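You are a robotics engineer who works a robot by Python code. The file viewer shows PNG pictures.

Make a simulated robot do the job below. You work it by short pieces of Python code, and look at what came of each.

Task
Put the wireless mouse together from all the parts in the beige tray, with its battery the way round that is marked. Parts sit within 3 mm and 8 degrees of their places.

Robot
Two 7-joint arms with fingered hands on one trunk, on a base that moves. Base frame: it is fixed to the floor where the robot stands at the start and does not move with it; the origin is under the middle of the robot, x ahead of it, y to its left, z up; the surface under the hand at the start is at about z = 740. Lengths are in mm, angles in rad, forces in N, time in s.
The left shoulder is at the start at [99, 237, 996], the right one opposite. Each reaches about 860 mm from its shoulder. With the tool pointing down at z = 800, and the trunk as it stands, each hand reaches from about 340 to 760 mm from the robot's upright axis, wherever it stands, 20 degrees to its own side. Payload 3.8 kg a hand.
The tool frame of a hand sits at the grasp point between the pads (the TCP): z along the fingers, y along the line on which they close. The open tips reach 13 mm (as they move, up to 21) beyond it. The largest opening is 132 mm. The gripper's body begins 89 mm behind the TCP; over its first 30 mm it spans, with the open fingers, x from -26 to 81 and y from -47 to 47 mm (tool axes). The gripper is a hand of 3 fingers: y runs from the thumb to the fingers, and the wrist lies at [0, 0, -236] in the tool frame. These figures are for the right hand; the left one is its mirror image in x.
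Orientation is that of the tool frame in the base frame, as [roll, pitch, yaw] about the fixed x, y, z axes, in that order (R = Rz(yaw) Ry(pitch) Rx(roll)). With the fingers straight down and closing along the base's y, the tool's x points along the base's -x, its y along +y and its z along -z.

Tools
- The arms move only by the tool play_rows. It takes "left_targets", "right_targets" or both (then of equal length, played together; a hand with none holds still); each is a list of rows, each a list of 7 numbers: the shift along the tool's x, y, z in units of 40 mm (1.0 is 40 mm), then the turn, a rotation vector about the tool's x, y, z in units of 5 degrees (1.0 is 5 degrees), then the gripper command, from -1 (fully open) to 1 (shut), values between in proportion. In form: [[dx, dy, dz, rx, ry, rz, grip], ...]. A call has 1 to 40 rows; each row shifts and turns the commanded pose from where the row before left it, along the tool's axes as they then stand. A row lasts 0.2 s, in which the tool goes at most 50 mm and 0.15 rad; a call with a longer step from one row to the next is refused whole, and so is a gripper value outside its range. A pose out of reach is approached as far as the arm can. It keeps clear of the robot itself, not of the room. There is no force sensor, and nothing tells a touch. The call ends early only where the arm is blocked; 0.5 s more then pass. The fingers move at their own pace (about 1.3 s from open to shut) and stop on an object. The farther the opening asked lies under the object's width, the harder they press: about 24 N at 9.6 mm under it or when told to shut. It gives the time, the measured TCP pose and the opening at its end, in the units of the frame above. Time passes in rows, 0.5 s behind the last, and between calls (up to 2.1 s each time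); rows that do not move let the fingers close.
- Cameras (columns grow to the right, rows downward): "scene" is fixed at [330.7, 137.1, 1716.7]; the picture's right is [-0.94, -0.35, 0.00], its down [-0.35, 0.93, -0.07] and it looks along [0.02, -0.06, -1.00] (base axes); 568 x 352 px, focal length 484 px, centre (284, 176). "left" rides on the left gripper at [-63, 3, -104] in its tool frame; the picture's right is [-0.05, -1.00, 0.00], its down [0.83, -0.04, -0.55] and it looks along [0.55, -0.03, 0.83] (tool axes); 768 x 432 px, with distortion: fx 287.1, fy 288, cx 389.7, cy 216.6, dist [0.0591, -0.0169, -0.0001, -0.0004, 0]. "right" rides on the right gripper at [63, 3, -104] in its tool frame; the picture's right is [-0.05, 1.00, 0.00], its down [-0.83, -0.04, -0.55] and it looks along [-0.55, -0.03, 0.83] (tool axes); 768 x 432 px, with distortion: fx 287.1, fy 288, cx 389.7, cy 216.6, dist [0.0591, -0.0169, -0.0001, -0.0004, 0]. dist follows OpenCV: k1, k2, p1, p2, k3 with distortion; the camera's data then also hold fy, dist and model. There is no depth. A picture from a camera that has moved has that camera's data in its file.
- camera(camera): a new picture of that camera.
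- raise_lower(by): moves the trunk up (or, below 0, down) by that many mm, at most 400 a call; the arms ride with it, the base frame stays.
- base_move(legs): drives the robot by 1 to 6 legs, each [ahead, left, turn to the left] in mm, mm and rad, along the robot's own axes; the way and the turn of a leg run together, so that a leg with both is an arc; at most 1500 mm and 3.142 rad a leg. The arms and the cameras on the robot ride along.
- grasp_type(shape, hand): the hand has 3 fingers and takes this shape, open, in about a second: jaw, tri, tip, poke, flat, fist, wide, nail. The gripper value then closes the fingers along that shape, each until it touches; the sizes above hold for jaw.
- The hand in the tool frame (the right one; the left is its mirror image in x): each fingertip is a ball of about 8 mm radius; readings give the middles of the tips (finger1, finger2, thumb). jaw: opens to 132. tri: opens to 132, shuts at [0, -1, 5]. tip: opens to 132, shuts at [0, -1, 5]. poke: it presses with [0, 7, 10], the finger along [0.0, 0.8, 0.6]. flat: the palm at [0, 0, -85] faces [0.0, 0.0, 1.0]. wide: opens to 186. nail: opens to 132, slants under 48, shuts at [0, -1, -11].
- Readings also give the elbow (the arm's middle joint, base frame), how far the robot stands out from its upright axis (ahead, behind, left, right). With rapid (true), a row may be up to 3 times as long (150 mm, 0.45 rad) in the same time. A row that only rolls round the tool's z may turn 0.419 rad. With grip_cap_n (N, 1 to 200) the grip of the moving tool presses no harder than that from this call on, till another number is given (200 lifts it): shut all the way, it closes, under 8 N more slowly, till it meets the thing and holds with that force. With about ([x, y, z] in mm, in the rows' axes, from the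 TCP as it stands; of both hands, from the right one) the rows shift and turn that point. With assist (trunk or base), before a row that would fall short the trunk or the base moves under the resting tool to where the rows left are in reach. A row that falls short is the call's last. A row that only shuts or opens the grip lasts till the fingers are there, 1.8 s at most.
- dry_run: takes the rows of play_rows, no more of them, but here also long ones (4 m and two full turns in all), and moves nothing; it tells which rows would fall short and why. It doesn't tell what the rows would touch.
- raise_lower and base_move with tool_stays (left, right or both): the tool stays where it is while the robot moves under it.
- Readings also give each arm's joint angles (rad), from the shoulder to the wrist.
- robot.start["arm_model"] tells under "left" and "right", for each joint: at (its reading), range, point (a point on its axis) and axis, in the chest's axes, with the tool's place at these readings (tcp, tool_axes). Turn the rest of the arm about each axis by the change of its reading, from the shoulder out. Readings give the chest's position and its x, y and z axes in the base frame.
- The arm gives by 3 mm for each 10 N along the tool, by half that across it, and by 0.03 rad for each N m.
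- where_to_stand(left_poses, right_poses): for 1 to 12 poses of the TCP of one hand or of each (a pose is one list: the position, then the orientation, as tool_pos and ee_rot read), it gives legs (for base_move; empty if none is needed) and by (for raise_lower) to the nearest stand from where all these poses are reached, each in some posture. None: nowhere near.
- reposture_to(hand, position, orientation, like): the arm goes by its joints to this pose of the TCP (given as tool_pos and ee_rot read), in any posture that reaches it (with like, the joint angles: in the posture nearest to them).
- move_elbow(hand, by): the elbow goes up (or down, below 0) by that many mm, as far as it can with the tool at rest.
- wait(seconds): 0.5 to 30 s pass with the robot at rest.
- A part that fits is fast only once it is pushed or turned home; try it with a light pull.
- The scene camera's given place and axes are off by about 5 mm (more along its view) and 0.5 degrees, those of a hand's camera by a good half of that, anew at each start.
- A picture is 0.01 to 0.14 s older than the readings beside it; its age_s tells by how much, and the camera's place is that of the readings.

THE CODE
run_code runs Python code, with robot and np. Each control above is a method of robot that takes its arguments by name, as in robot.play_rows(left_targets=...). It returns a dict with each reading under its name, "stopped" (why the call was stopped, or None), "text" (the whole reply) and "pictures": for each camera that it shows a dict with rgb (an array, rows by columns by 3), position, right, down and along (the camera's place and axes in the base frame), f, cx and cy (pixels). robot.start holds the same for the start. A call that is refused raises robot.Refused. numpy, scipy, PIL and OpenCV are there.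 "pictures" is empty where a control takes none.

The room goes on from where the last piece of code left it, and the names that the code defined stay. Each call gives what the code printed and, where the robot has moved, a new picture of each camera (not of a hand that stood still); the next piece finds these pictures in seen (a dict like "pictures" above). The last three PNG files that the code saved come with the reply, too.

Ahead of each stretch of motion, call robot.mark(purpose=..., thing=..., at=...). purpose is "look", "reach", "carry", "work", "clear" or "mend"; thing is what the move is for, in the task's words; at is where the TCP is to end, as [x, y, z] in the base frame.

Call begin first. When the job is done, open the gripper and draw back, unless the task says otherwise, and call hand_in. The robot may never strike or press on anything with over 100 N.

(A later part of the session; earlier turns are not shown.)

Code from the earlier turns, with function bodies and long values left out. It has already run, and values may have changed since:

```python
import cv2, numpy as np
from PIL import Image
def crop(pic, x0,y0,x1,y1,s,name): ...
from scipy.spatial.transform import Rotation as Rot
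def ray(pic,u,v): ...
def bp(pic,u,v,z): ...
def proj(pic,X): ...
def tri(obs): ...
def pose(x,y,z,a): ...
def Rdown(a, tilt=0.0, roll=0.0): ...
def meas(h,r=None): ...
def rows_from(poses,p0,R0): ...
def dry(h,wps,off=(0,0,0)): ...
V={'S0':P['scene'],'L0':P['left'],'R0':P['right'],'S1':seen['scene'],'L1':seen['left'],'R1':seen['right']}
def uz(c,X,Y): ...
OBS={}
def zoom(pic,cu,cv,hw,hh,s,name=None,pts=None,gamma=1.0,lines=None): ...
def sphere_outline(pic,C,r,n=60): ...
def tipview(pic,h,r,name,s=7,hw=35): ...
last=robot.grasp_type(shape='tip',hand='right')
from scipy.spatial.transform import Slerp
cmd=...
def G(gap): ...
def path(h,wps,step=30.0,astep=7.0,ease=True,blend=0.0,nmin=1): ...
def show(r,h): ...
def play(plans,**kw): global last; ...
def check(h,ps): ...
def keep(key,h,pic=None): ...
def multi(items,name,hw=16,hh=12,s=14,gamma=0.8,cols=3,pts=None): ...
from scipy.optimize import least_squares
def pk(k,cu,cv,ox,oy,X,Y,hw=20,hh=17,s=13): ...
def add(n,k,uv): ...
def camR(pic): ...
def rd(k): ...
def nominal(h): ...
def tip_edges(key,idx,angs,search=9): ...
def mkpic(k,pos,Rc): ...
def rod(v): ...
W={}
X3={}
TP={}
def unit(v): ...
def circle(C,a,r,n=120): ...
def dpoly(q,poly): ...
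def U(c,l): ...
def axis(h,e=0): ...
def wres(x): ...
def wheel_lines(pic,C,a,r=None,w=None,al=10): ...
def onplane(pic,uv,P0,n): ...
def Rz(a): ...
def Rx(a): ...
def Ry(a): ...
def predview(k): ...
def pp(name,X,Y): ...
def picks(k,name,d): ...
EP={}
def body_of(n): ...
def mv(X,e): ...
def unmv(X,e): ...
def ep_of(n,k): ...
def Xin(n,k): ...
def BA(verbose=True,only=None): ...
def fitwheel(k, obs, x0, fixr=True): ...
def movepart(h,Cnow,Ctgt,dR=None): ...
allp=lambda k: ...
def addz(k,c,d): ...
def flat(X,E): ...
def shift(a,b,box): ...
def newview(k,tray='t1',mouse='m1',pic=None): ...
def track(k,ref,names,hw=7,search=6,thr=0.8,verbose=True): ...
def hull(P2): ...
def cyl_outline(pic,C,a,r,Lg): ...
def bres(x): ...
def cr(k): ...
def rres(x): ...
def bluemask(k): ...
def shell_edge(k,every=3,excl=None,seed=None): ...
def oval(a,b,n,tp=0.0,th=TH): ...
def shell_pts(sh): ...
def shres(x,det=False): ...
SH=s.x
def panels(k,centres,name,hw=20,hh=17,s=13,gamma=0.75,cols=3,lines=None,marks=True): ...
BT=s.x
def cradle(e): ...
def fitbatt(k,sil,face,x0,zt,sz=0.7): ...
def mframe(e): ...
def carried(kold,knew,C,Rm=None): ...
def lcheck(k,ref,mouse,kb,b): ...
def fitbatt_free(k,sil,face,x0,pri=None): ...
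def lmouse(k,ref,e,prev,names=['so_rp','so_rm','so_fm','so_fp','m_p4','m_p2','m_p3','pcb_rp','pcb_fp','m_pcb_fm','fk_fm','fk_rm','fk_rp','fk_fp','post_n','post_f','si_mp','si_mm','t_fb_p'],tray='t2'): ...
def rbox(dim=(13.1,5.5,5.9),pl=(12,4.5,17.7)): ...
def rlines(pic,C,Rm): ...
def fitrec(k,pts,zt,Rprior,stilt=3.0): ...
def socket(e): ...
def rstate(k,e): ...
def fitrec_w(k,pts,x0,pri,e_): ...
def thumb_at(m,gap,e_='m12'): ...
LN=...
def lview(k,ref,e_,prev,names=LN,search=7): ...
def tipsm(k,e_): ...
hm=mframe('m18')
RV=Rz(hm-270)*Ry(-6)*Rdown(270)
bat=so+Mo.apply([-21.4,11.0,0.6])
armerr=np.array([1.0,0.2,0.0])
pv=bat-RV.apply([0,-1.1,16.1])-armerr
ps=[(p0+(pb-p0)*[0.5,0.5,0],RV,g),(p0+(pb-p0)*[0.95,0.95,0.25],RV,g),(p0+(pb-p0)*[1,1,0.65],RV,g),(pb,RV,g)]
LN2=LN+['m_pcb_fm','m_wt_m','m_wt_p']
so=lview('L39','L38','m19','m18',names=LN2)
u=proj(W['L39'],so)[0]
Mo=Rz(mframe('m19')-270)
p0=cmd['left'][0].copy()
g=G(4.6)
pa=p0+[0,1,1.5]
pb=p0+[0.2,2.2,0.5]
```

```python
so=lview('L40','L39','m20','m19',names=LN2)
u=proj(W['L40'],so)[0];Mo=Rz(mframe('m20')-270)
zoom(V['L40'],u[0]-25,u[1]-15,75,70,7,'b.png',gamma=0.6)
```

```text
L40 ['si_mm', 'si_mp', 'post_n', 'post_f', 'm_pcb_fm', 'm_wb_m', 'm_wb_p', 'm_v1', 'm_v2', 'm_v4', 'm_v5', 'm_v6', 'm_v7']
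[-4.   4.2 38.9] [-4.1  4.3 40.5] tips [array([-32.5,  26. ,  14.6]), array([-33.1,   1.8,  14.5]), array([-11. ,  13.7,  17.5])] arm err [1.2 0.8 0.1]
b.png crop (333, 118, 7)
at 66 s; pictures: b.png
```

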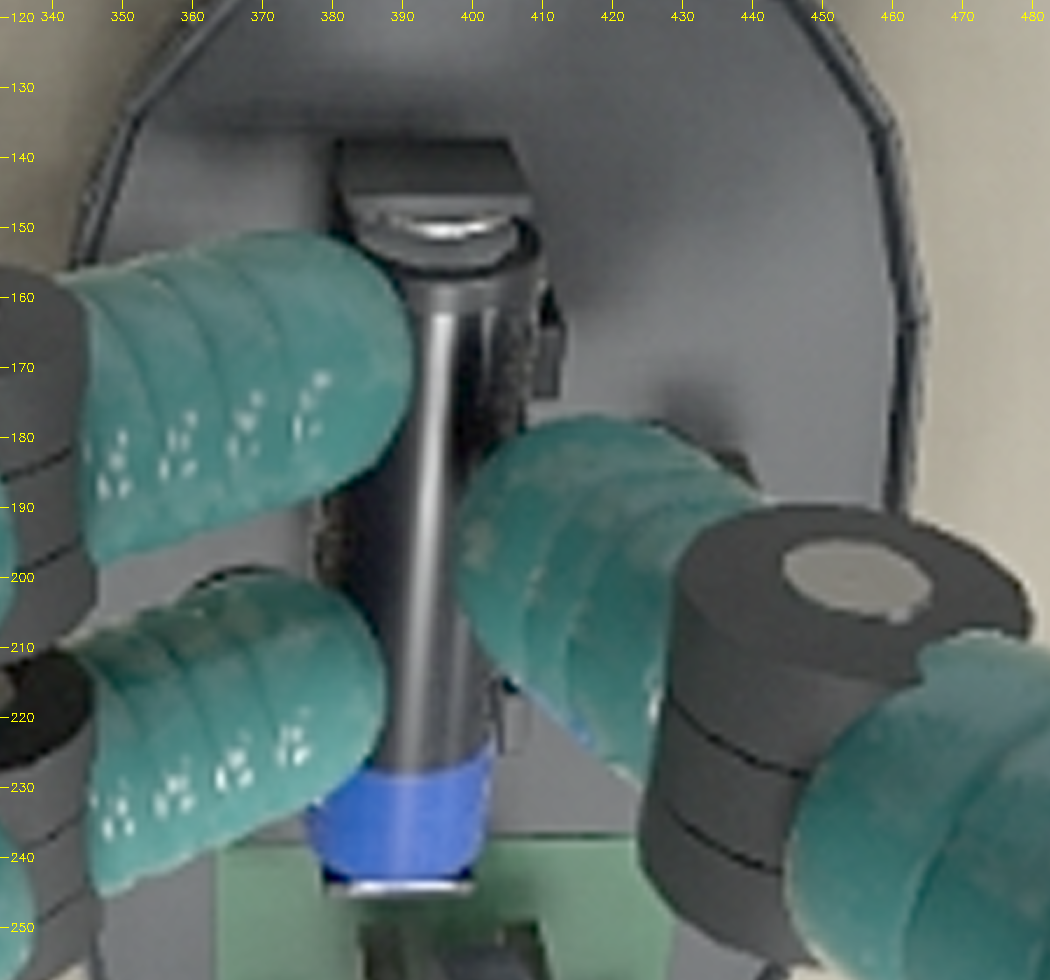

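```python
p0=cmd['left'][0].copy();g=cmd['left'][2];Mo=Rz(mframe('m20')-270)
d=Mo.apply([-0.9,-1.3,0])
ps=[(p0+d*0.8+[0,0,-2],RV,g),(p0+d+[0,0,-4.3],RV,g),(p0+d+[0,0,-6.2],RV,g),(p0+d+[0,0,-8.2],RV,g),(p0+d+[0,0,-10.2],RV,g)]
robot.mark(purpose='work',thing='battery',at=ps[-1][0].round(1).tolist())
r=play({'left':ps})
```

```text
left t 67.3 stopped None pos [258.7 231.4 773.9] cmd [257.01 230.8  771.25] d [1.7 0.6 2.7] rot err(deg, base) [ 0.06  0.01 -0.08]
  gap 4.6 tips [[-11.8, 9.9, 4.6], [12.6, 10.9, 4.7], [0.0, -12.4, 4.4]] q [1.58, 0.984, -0.824, 2.506, -1.696, 1.904, 1.834]
at 67 s; pictures: scene, left
```

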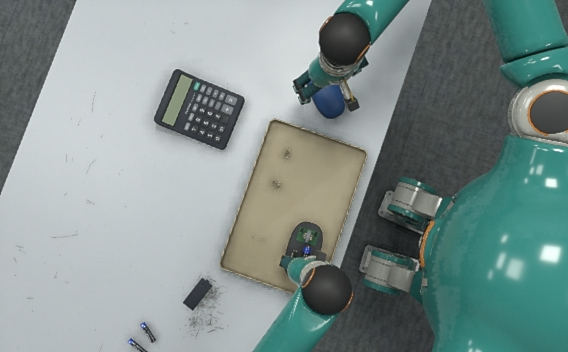

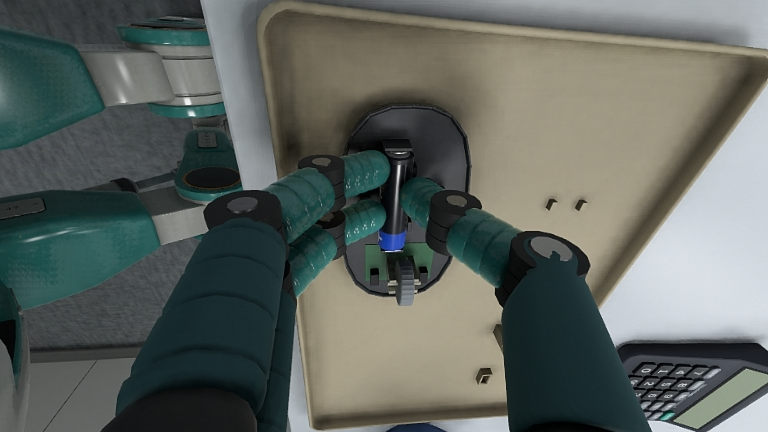

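```python
so=lview('L41','L40','m21','m20',names=LN2)
u=proj(W['L41'],so)[0];Mo=Rz(mframe('m21')-270)
zoom(V['L41'],u[0]-25,u[1]-15,75,70,7,'b.png',gamma=0.6)
def batlines(k,e_,zs=((0.6,(255,0,0)),(-1.0,(0,255,0))),x=-21.4,y=3.1):
    so=socket(e_);Mo=Rz(mframe(e_)-270);L=[]
    for z,col in zs:
        for s in (-1,1):
            L.append((proj(W[k],circle(so+Mo.apply([x,y+s*BT[5]/2,z]),Mo.apply([0,1,0]),BT[4],60)),col))
    return L
a=[]
for k,e_ in (('L40','m20'),('L41','m21')):
    so=socket(e_);Mo=Rz(mframe(e_)-270)
    row=[]
    for yy in (28,-20):
        u=proj(W[k],so+Mo.apply([-21.4,yy,2]))[0]
        row.append(zoom(V[k],u[0],u[1],22,16,14,gamma=0.6,lines=batlines(k,e_)))
    a.append(np.hstack(row))
Image.fromarray(np.vstack(a)).save('a.png')
```

```text
L41 ['si_mm', 'si_mp', 'post_n', 'post_f', 'm_pcb_fm', 'm_wb_p', 'm_v1', 'm_v2', 'm_v4', 'm_v5', 'm_v6', 'm_v7']
[-4.1  4.3 40.4] [-4.4  4.4 44.5] tips [array([-33.2,  23.9,   7.3]), array([-34.4,  -0.5,   7.1]), array([-11.1,  11.9,   9.8])] arm err [1.5 0.5 2.7]
b.png crop (337, 122, 7)
at 67 s; pictures: b.png, a.png
```

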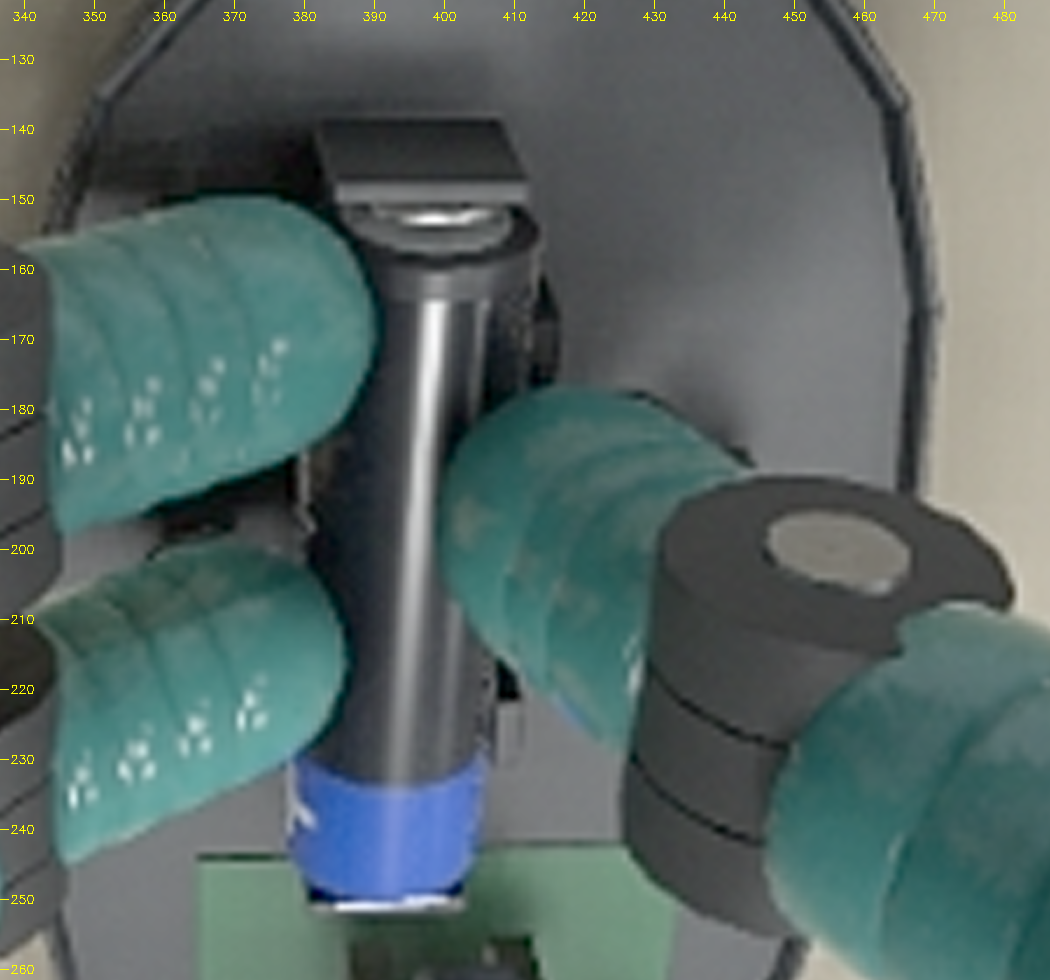

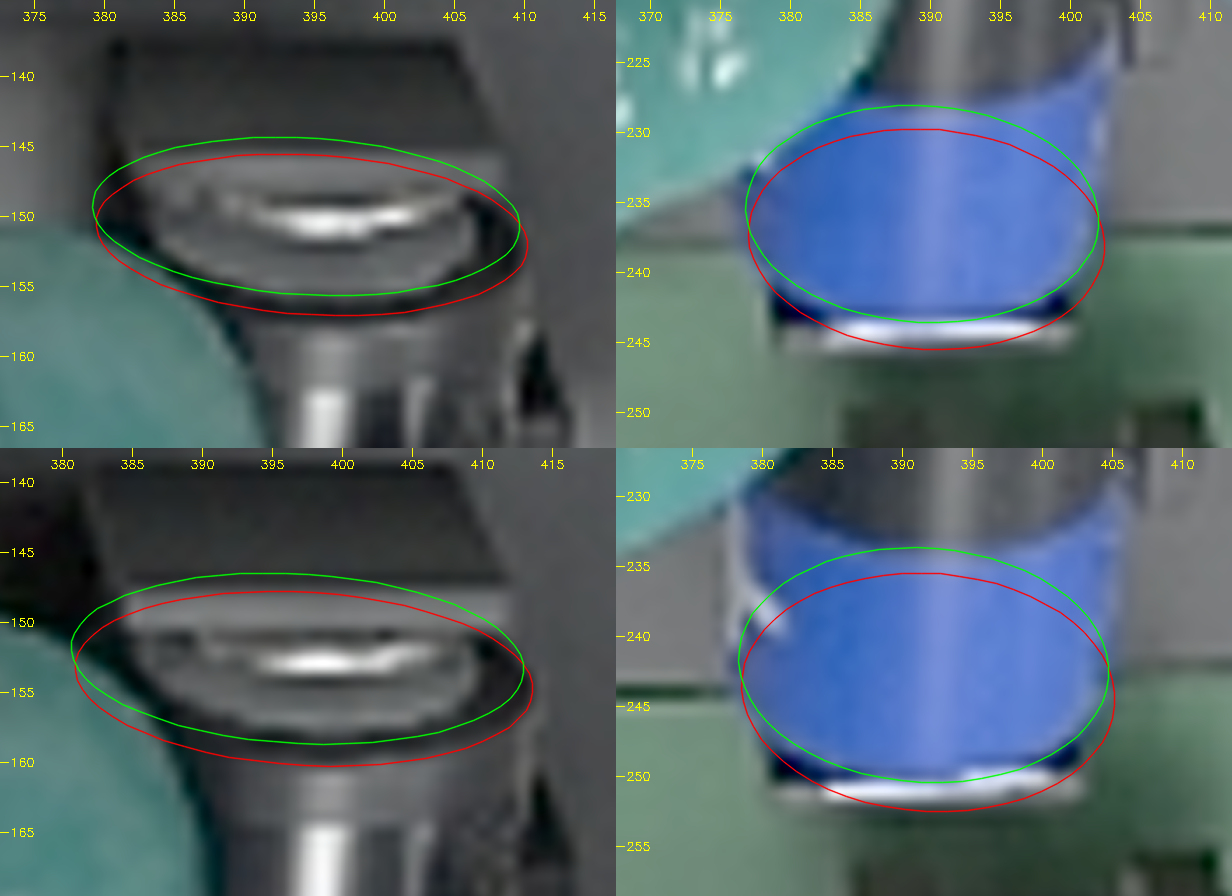

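```python
p0=cmd['left'][0].copy();g=cmd['left'][2]
ps=[(p0+[0,0,-1.8],RV,g),(p0+[0,0,-3.6],RV,g)]
robot.mark(purpose='work',thing='battery',at=ps[-1][0].round(1).tolist())
r=play({'left':ps})
```

```text
left t 68.1 stopped None pos [258.  231.6 773.4] cmd [257.01 230.8  767.65] d [1.  0.8 5.8] rot err(deg, base) [ 0.06  0.01 -0.08]
  gap 6.3 tips [[-12.1, 9.2, 4.4], [12.6, 10.9, 4.7], [0.4, -12.3, 3.7]] q [1.597, 0.998, -0.846, 2.508, -1.693, 1.883, 1.838]
at 68 s; pictures: scene
```

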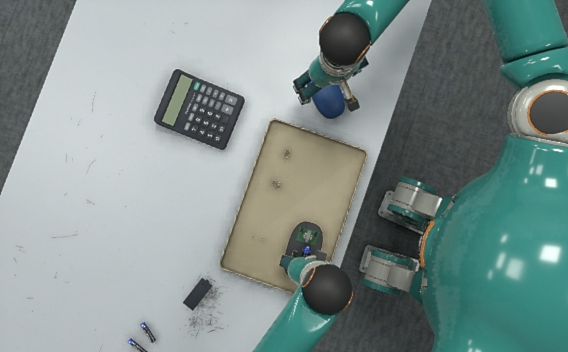

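```python
so=lview('L42','L41','m22','m21',names=LN2)
u=proj(W['L42'],so)[0];Mo=Rz(mframe('m22')-270)
zoom(V['L42'],u[0]-25,u[1]-15,75,70,7,'b.png',gamma=0.6)
def batpanel(ks,name='a.png'):
    a=[]
    for k,e_ in ks:
        so=socket(e_);Mo=Rz(mframe(e_)-270)
        row=[]
        for yy in (28,-20):
            u=proj(W[k],so+Mo.apply([-21.4,yy,2]))[0]
            row.append(zoom(V[k],u[0],u[1],22,14,14,gamma=0.6,lines=batlines(k,e_)))
        a.append(np.hstack(row))
    Image.fromarray(np.vstack(a)).save(name)
batpanel((('L41','m21'),('L42','m22')))
```

```text
L42 ['si_mm', 'si_mp', 'post_n', 'post_f', 'm_pcb_fm', 'm_wb_p', 'm_v1', 'm_v2', 'm_v4', 'm_v5', 'm_v6', 'm_v7']
[-4.4  4.4 44.2] [-4.4  4.4 44.8] tips [array([-33. ,  24.2,   6.1]), array([-34.9,  -0.5,   5.6]), array([-11.8,  11.5,   9.1])] arm err [1.  0.5 4.8]
b.png crop (339, 124, 7)
at 68 s; pictures: b.png, a.png
```

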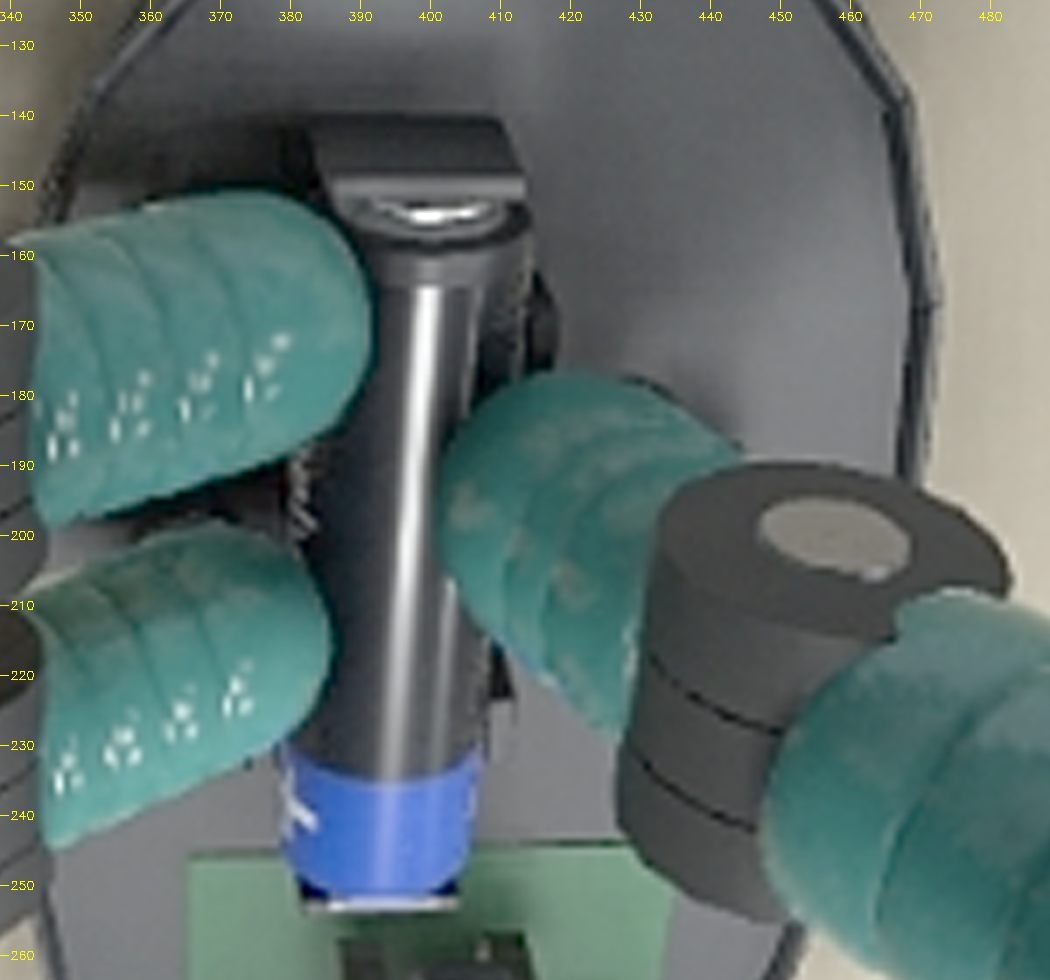

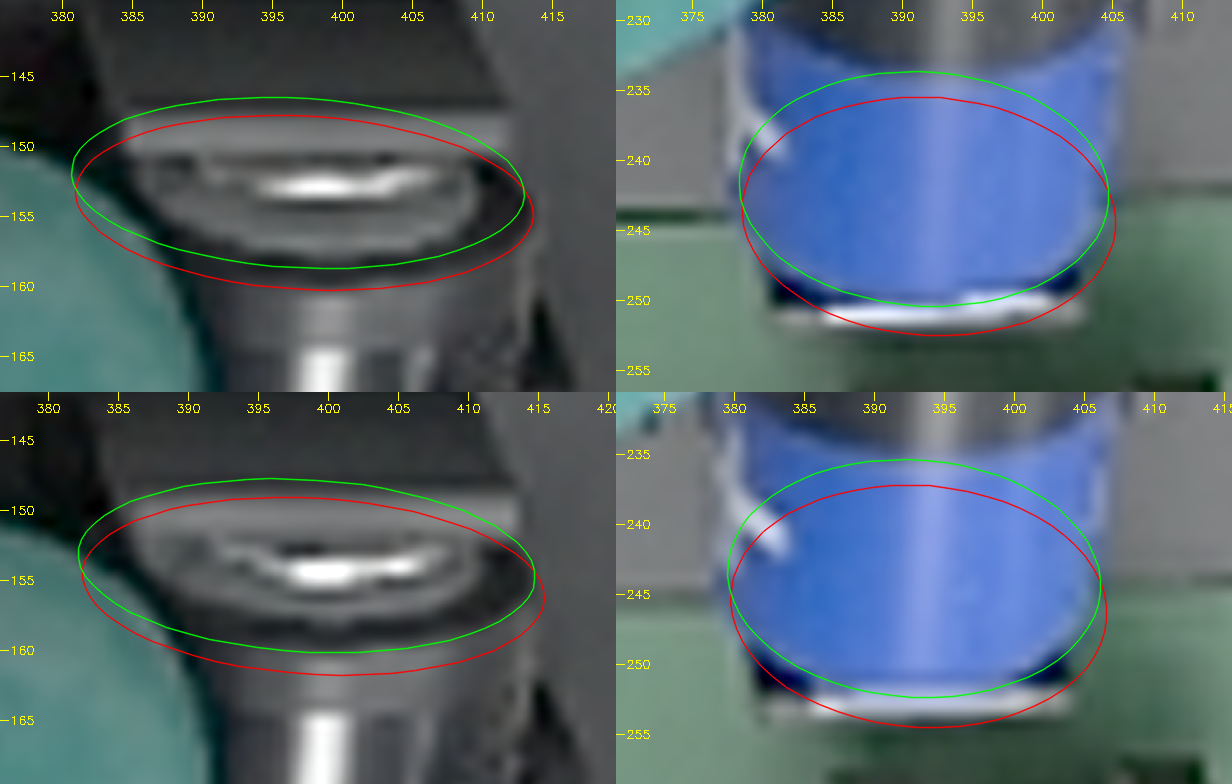

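```python
r=robot.camera(camera='right');pr=r['pictures']['right']
Image.fromarray(pr['rgb']).resize((1536,864),Image.LANCZOS).save('a.png')
print(SH)
print([k for k in V if k[0]!='L'])
```

```text
[ 337.663 -110.723  -44.467   55.704   30.668    2.736   -0.003   32.588
    2.411    0.005]
['S0', 'R0', 'S1', 'R1', 'R2', 'R3', 'R4', 'S4', 'R5', 'R6', 'S6', 'R7', 'R8', 'R9', 'R10', 'R11', 'R12', 'S12', 'S14', 'S22', 'S26']
at 68 s; pictures: a.png
```

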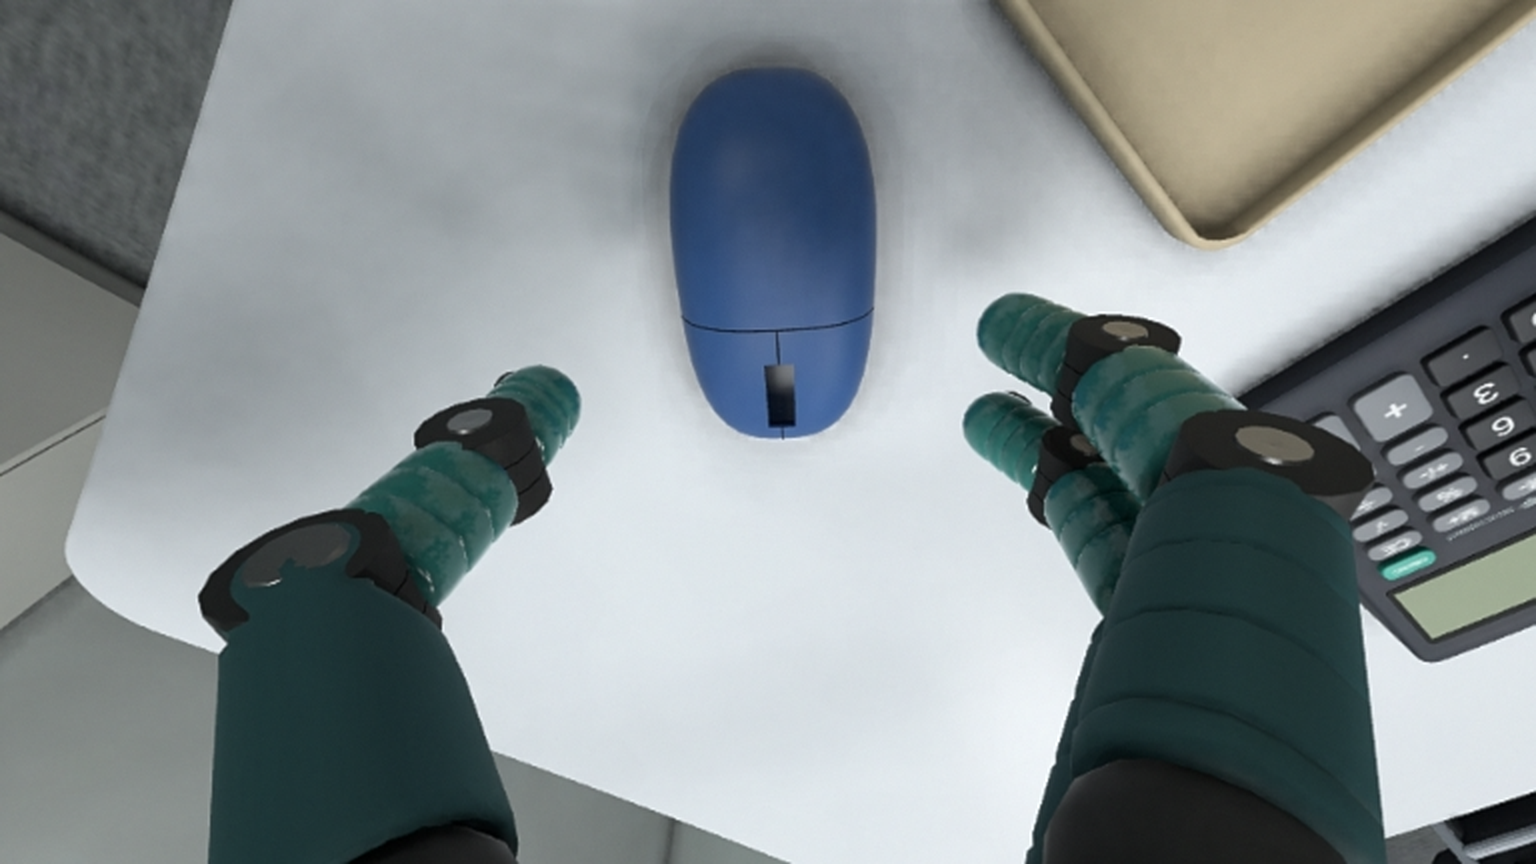

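```python
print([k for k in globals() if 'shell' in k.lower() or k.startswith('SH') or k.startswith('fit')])
for k in V:
    if k in W and k[0] in 'RLS':
        try:
            u=proj(W[k],[337.7,-110.7,755])[0];d=np.linalg.norm(np.array(W[k]['position'])-[337.7,-110.7,755])
            Hh,Ww=V[k]['rgb'].shape[:2]
            front=(np.array([337.7,-110.7,755])-W[k]['position'])@W[k]['along']
            if 0<u[0]<Ww and 0<u[1]<Hh and front>0: print(k,u.round(0),round(d),np.array(W[k]['position']).round(0))
        except Exception as e: print(k,e)
print('R12' in W, [n for n in OBS if 'R12' in OBS[n]])
```

```text
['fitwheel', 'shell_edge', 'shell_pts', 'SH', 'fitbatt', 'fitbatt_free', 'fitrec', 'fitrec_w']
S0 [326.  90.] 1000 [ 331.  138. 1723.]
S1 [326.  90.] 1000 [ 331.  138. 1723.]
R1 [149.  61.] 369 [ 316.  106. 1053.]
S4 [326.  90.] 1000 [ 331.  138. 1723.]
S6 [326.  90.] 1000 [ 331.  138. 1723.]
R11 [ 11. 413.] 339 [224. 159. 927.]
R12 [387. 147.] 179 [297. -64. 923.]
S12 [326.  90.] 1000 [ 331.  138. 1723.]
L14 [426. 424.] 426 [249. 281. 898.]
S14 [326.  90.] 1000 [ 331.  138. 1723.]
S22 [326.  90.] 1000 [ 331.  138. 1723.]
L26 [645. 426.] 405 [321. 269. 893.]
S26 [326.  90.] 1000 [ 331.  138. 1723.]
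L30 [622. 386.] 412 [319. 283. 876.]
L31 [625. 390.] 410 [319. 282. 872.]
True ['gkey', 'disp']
at 68 s; pictures: none, as the robot has not moved
```

```python
def shellW(x):
    P=shell_pts(x[3:10]);a=np.radians(x[2]);fw=np.array([np.cos(a),np.sin(a),0]);lf=np.array([-np.sin(a),np.cos(a),0])
    return np.array([x[0],x[1],740.0])+P[:,:1]*fw+P[:,1:2]*lf+P[:,2:]*[0,0,1]
ED={k:shell_edge(k,every=3 if k[0]=='R' else 1) for k in ('R12','R1','S1')}
def f(x):
    P=shellW(x)
    return np.r_[np.concatenate([dpoly(ED[k],hull(proj(W[k],P)))/(0.5 if k[0]=='R' else 0.7) for k in ED]),(x[3:]-SH[3:])/np.array([3,2,0.3,0.05,4,0.4,0.15])]
s=least_squares(f,SH,loss='soft_l1');print(s.x.round(2),np.sqrt(np.diag(np.linalg.inv(s.jac.T@s.jac))).round(2),np.abs(s.fun).mean())
SH2=s.x
ims=[]
for k,hw,sc in (('R12',110,4),('R1',55,8),('S1',40,11)):
    P=shellW(SH2);u=proj(W[k],P.mean(0))[0]
    ims.append(zoom(V[k],u[0],u[1]-10*(k=='R12'),hw,hw,sc,lines=[hull(proj(W[k],P))],gamma=0.8))
Image.fromarray(np.hstack(ims)).save('a.png')
zoom(V['R12'],390,192,35,32,14,'b.png',gamma=0.7)
so=socket('m22');Mi=Rz(-(mframe('m22')-270))
for n in ['m_v%d'%i for i in range(8)]: print(n,Mi.apply(mv(X3[n],EP['m22'])-so).round(1))
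```

```text
[ 336.65 -109.62  -44.91   55.09   30.35    2.79    0.     24.98    3.88
   -0.01] [0.11 0.14 0.09 0.18 0.1  0.02 0.   1.13 0.35 0.02] 0.823403638054785
b.png crop (355, 160, 14)
m_v0 [-39.9  32.   -7.8]
m_v1 [-32.6  40.6  -8. ]
m_v2 [-23.9  44.1  -7.4]
m_v3 [-15.1  44.7  -7. ]
m_v4 [-6.6 44.3 -6.5]
m_v5 [ 1.8 40.7 -7.2]
m_v6 [ 9.1 32.2 -7.7]
m_v7 [13.7 18.2 -7.8]
at 68 s; pictures: b.png
```

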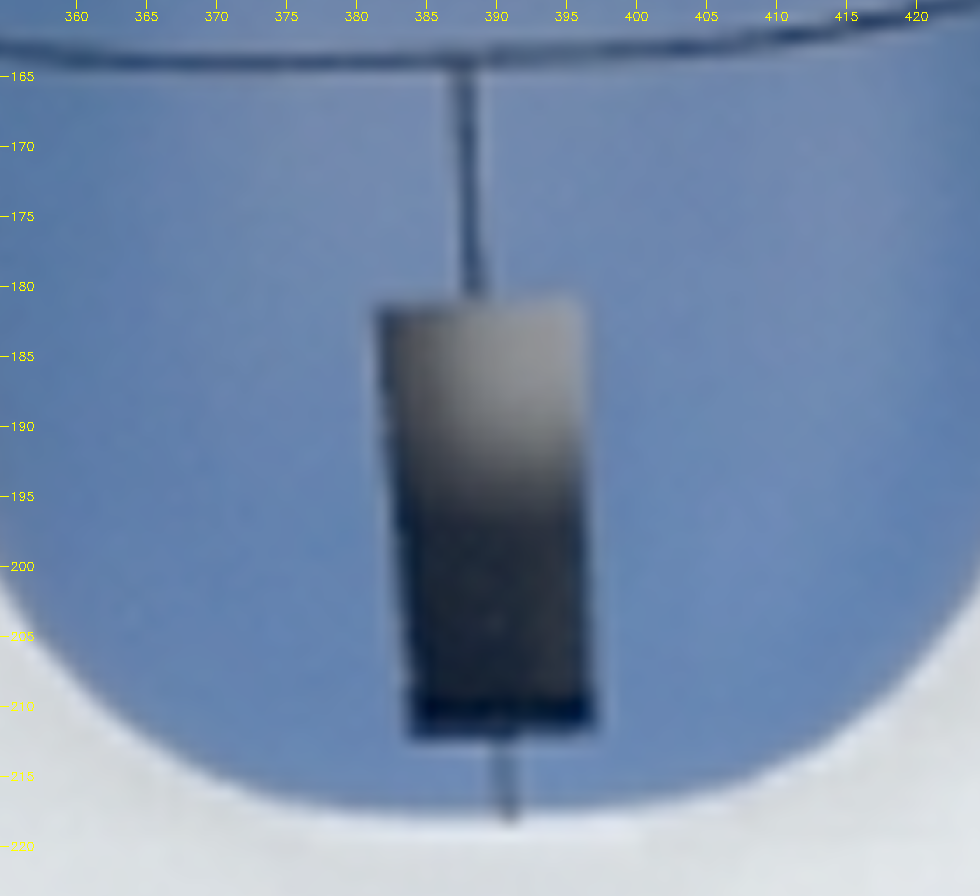

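View /a.png

```text
The path /a.png does not exist. Please provide a valid path.
```

```python
Image.fromarray(np.hstack(ims)).resize((1980,660)).save('c.png')
ims2=[]
for k in ('L30','L31','L26','L14'):
    P=shellW(SH2);u=proj(W[k],P.mean(0))[0]
    ims2.append(zoom(V[k],u[0],u[1]-5,60,35,7,lines=[hull(proj(W[k],P)),(hull(proj(W[k],shellW(SH))),(0,255,0))],gamma=0.8))
Image.fromarray(np.vstack([np.hstack(ims2[:2]),np.hstack(ims2[2:])])).save('b.png')
```

```text
at 68 s; pictures: c.png, b.png
```

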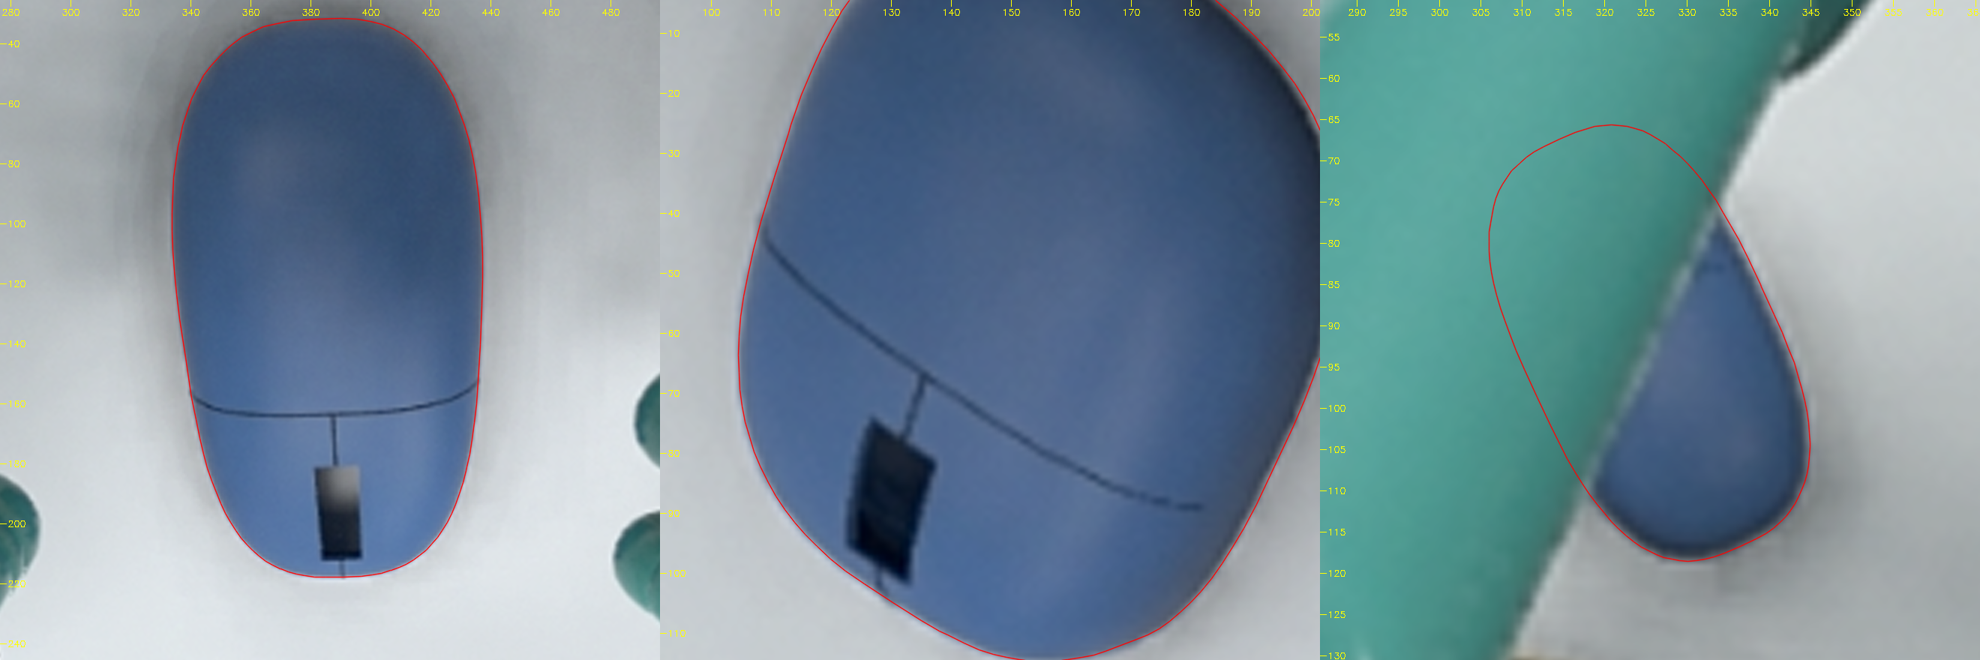

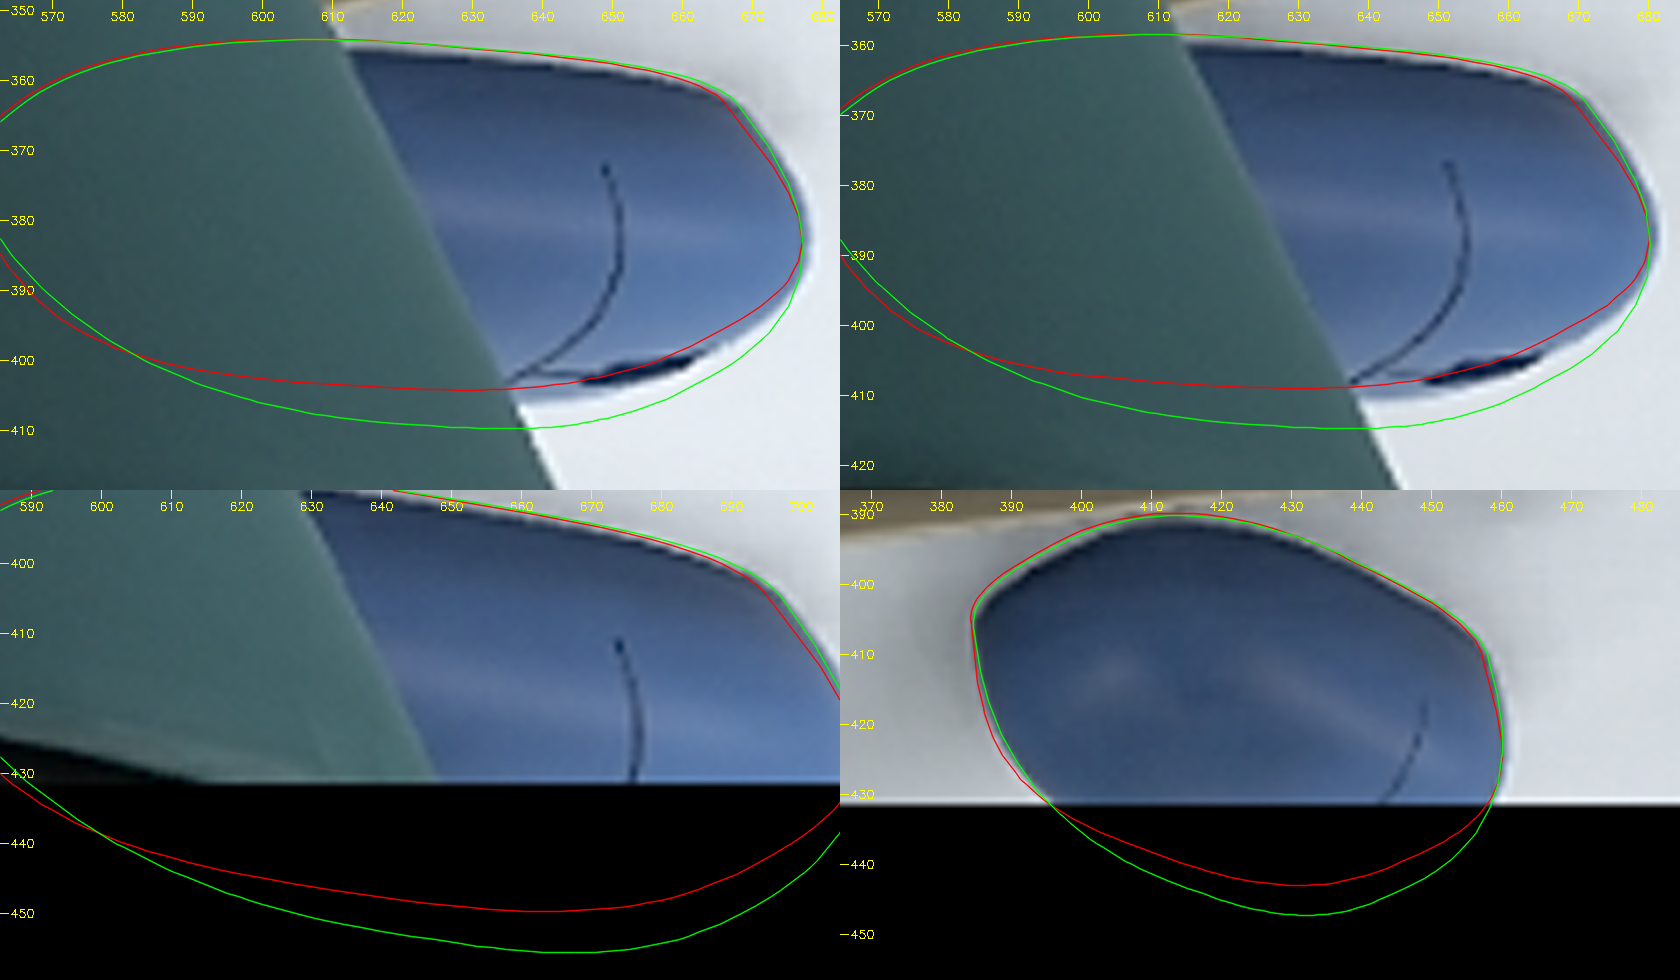

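```python
p0=cmd['left'][0].copy();g=cmd['left'][2]
pl_=[(p0+[0,0,3],RV,g),(p0+[0,0,6],RV,g),(p0+[0,0,10],RV,g),(p0+[0,0,18],RV,G(8)),(p0+[0,0,28],RV,G(28)),(p0+[0,0,34],RV,G(48))]
RS=Rdown(135.1)
pg=np.array([336.7,-109.6,757.0])+RS.apply([0,0.8,0])-[0.9,0,0]
pr0=cmd['right'][0].copy()
sl=Slerp([0,1],Rot.concatenate([cmd['right'][1],RS]))
pr_=[(pr0+(pg-pr0)*[min(1,2*t),min(1,2*t),t],sl(min(1,2*t)),G(86-8*t)) for t in (0.12,0.36,0.62,0.82,0.95,1)]
robot.mark(purpose='reach',thing='top shell',at=pg.round(1).tolist())
r=play({'left':pl_,'right':pr_})
```

```text
left t 69.9 stopped None pos [258.2 230.8 801. ] cmd [257.01 230.8  801.65] d [ 1.2 -0.  -0.6] rot err(deg, base) [ 0.05  0.13 -0.08]
  gap 46.1 tips [[-12.7, 31.8, 5.8], [12.0, 31.1, 5.3], [0.5, -32.6, 3.7]] q [1.759, 1.068, -0.904, 2.505, -1.562, 1.805, 1.862]
right t 69.9 stopped None pos [ 337.4 -109.6  758.3] cmd [ 336.36 -109.03  757.  ] d [ 1.  -0.6  1.3] rot err(deg, base) [-0.06 -0.11  0.06]
  gap 78.8 tips [[12.4, 46.6, 4.2], [-12.1, 46.8, 4.6], [-0.6, -48.3, 4.8]] q [1.723, 1.393, -1.105, 2.229, 1.576, -1.529, 0.468]
at 70 s; pictures: scene, right, left
```

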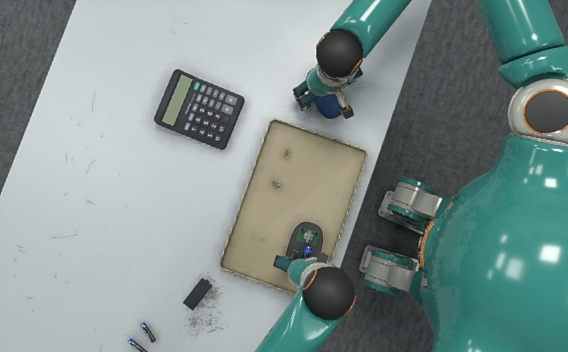

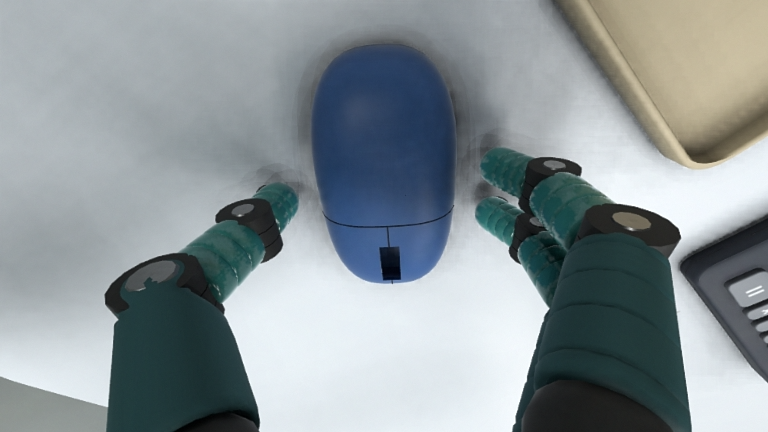

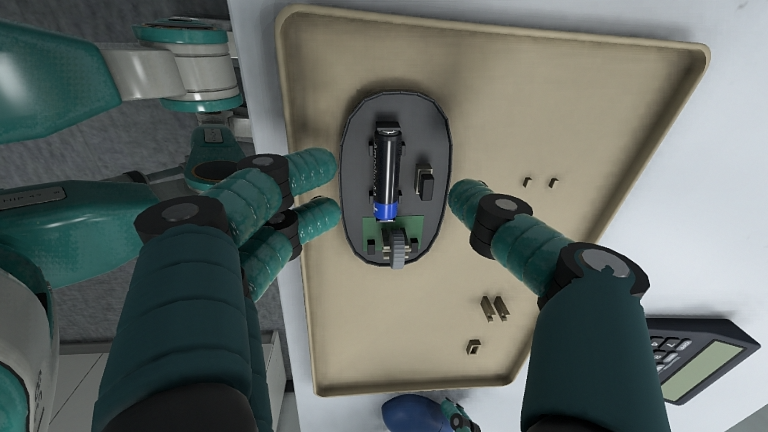

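```python
so=lview('L43','L40','m23','m22',names=LN2)
u=proj(W['L43'],so)[0];Mo=Rz(mframe('m23')-270)
C=so+Mo.apply([0,0,10]);Rm=Mo.as_matrix()@Rz(90).as_matrix()
zoom(V['L43'],u[0]-22,u[1]+12,65,90,6,'b.png',gamma=0.6,lines=rlines(W['L43'],C,Rm)[:1]+batlines('L43','m23',zs=((-0.7,(0,255,0)),),y=3.4))
newview('R13','t2','m23')
P=shellW(SH2)
zoom(V['R13'],390,190,150,150,3,'a.png',lines=[hull(proj(W['R13'],P))])
p,R=TP['R13'];Ms=Rz(-SH2[2])
print([Ms.apply(p+R@t-[SH2[0],SH2[1],740]).round(1) for t in last['right_fingertips']])
```

```text
L43 ['si_mm', 'si_mp', 'post_n', 'post_f', 'm_pcb_fm', 'm_wb_m', 'm_wb_p', 'm_v2', 'm_v6', 'm_v7']
[-4.4  4.4 44.3] [-5.8  4.6 48.2] tips [array([-53.5,  24.8,  31.7]), array([-53.2,   0.1,  32.2]), array([10.1, 10.7, 40.3])] arm err [1.3 0.5 0. ]
b.png crop (337, 103, 6)
a.png crop (240, 40, 3)
[array([-11.9,  47.1,  14.1]), array([12.6, 47.4, 13.8]), array([  1.2, -47.8,  13.5])]
at 70 s; pictures: b.png, a.png
```

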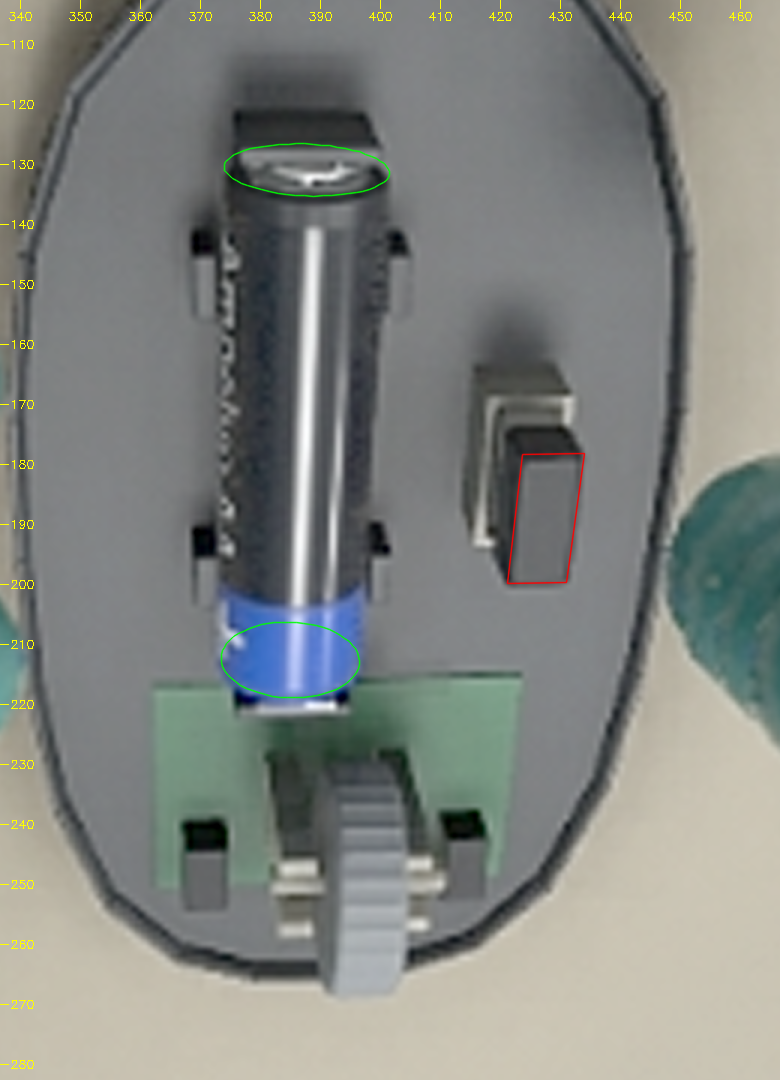

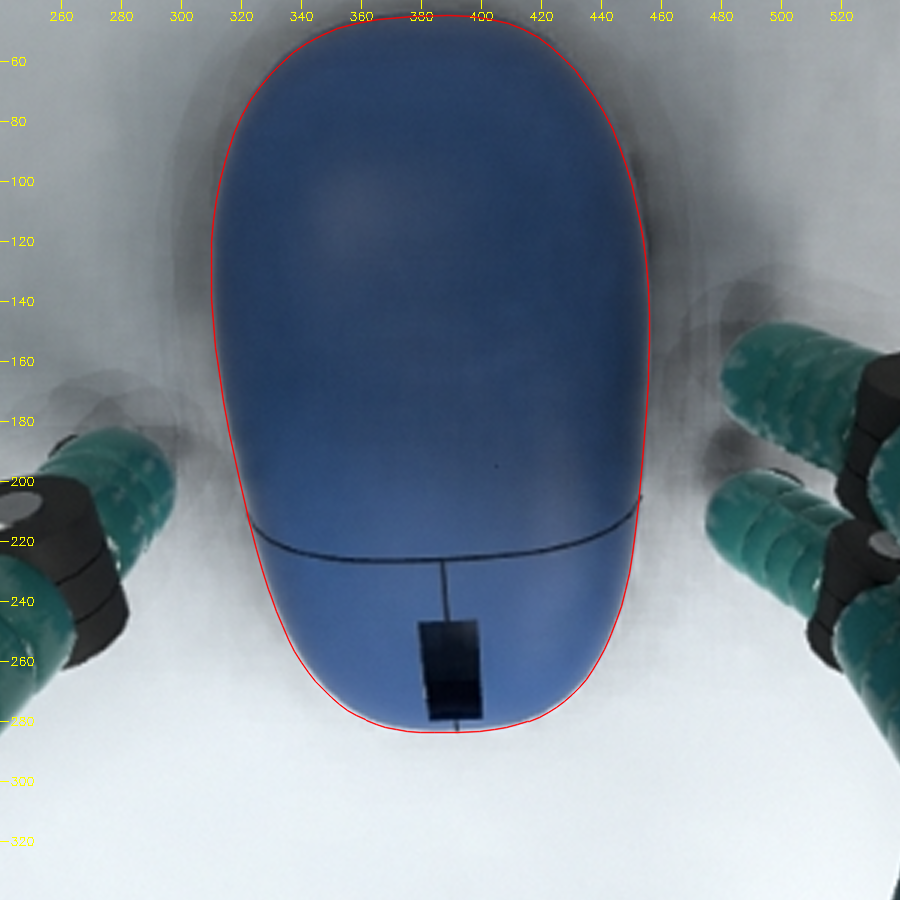

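```python
pk=np.array([391.,294,800]);RK=Rdown(215)
p0=cmd['left'][0].copy()
mid=(p0+pk)/2+[0,0,14]
slk=Slerp([0,1],Rot.concatenate([RV,RK]))
pl_=path('left',[(mid,slk(0.5),G(62)),(pk,RK,G(76))],step=25,astep=7.2)
print(len(pl_));print(check('left',pl_)[:300])
pr0=cmd['right'][0].copy();pg=pr0+[0,0,-2.0]
n=len(pl_)
pr_=[(pg,RS,G(68)),(pg,RS,G(58)),(pg,RS,1.0),(pg,RS,1.0),(pg,RS,1.0)]
zs=[4,14,32,52,62]
pr_+=[(pg+[0,0,z],RS,1.0) for z in zs]
print(len(pr_))
robot.mark(purpose='reach',thing='top shell',at=pg.round(1).tolist())
r=play({'left':pl_,'right':pr_},grip_cap_n=20)
```

```text
10
every row is in reach
left fingertips at the last pose, as now bent (base frame): [[384.0, 327.0, 794.0], [365.0, 312.0, 794.0], [411.0, 267.0, 796.0]]
10
left t 72.5 stopped None pos [390.8 294.2 798.8] cmd [391. 294. 800.] d [-0.2  0.2 -1.2] rot err(deg, base) [0.01 0.15 0.04]
  gap 75.8 tips [[-12.3, 45.7, 5.8], [12.3, 45.6, 6.4], [0.8, -46.5, 4.2]] q [1.693, 1.196, -0.887, 1.998, -1.569, 1.754, 0.218]
right t 72.5 stopped None pos [ 338.8 -110.4  818. ] cmd [ 336.36 -109.03  817.  ] d [ 2.4 -1.4  1. ] rot err(deg, base) [-0.14 -0.19  0.06]
  gap 53.1 tips [[11.9, 34.5, 5.5], [-12.6, 34.6, 5.1], [0.0, -34.9, 4.4]] q [1.827, 1.417, -1.042, 2.211, 1.716, -1.623, 0.459]
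at 73 s; pictures: scene, right, left
```

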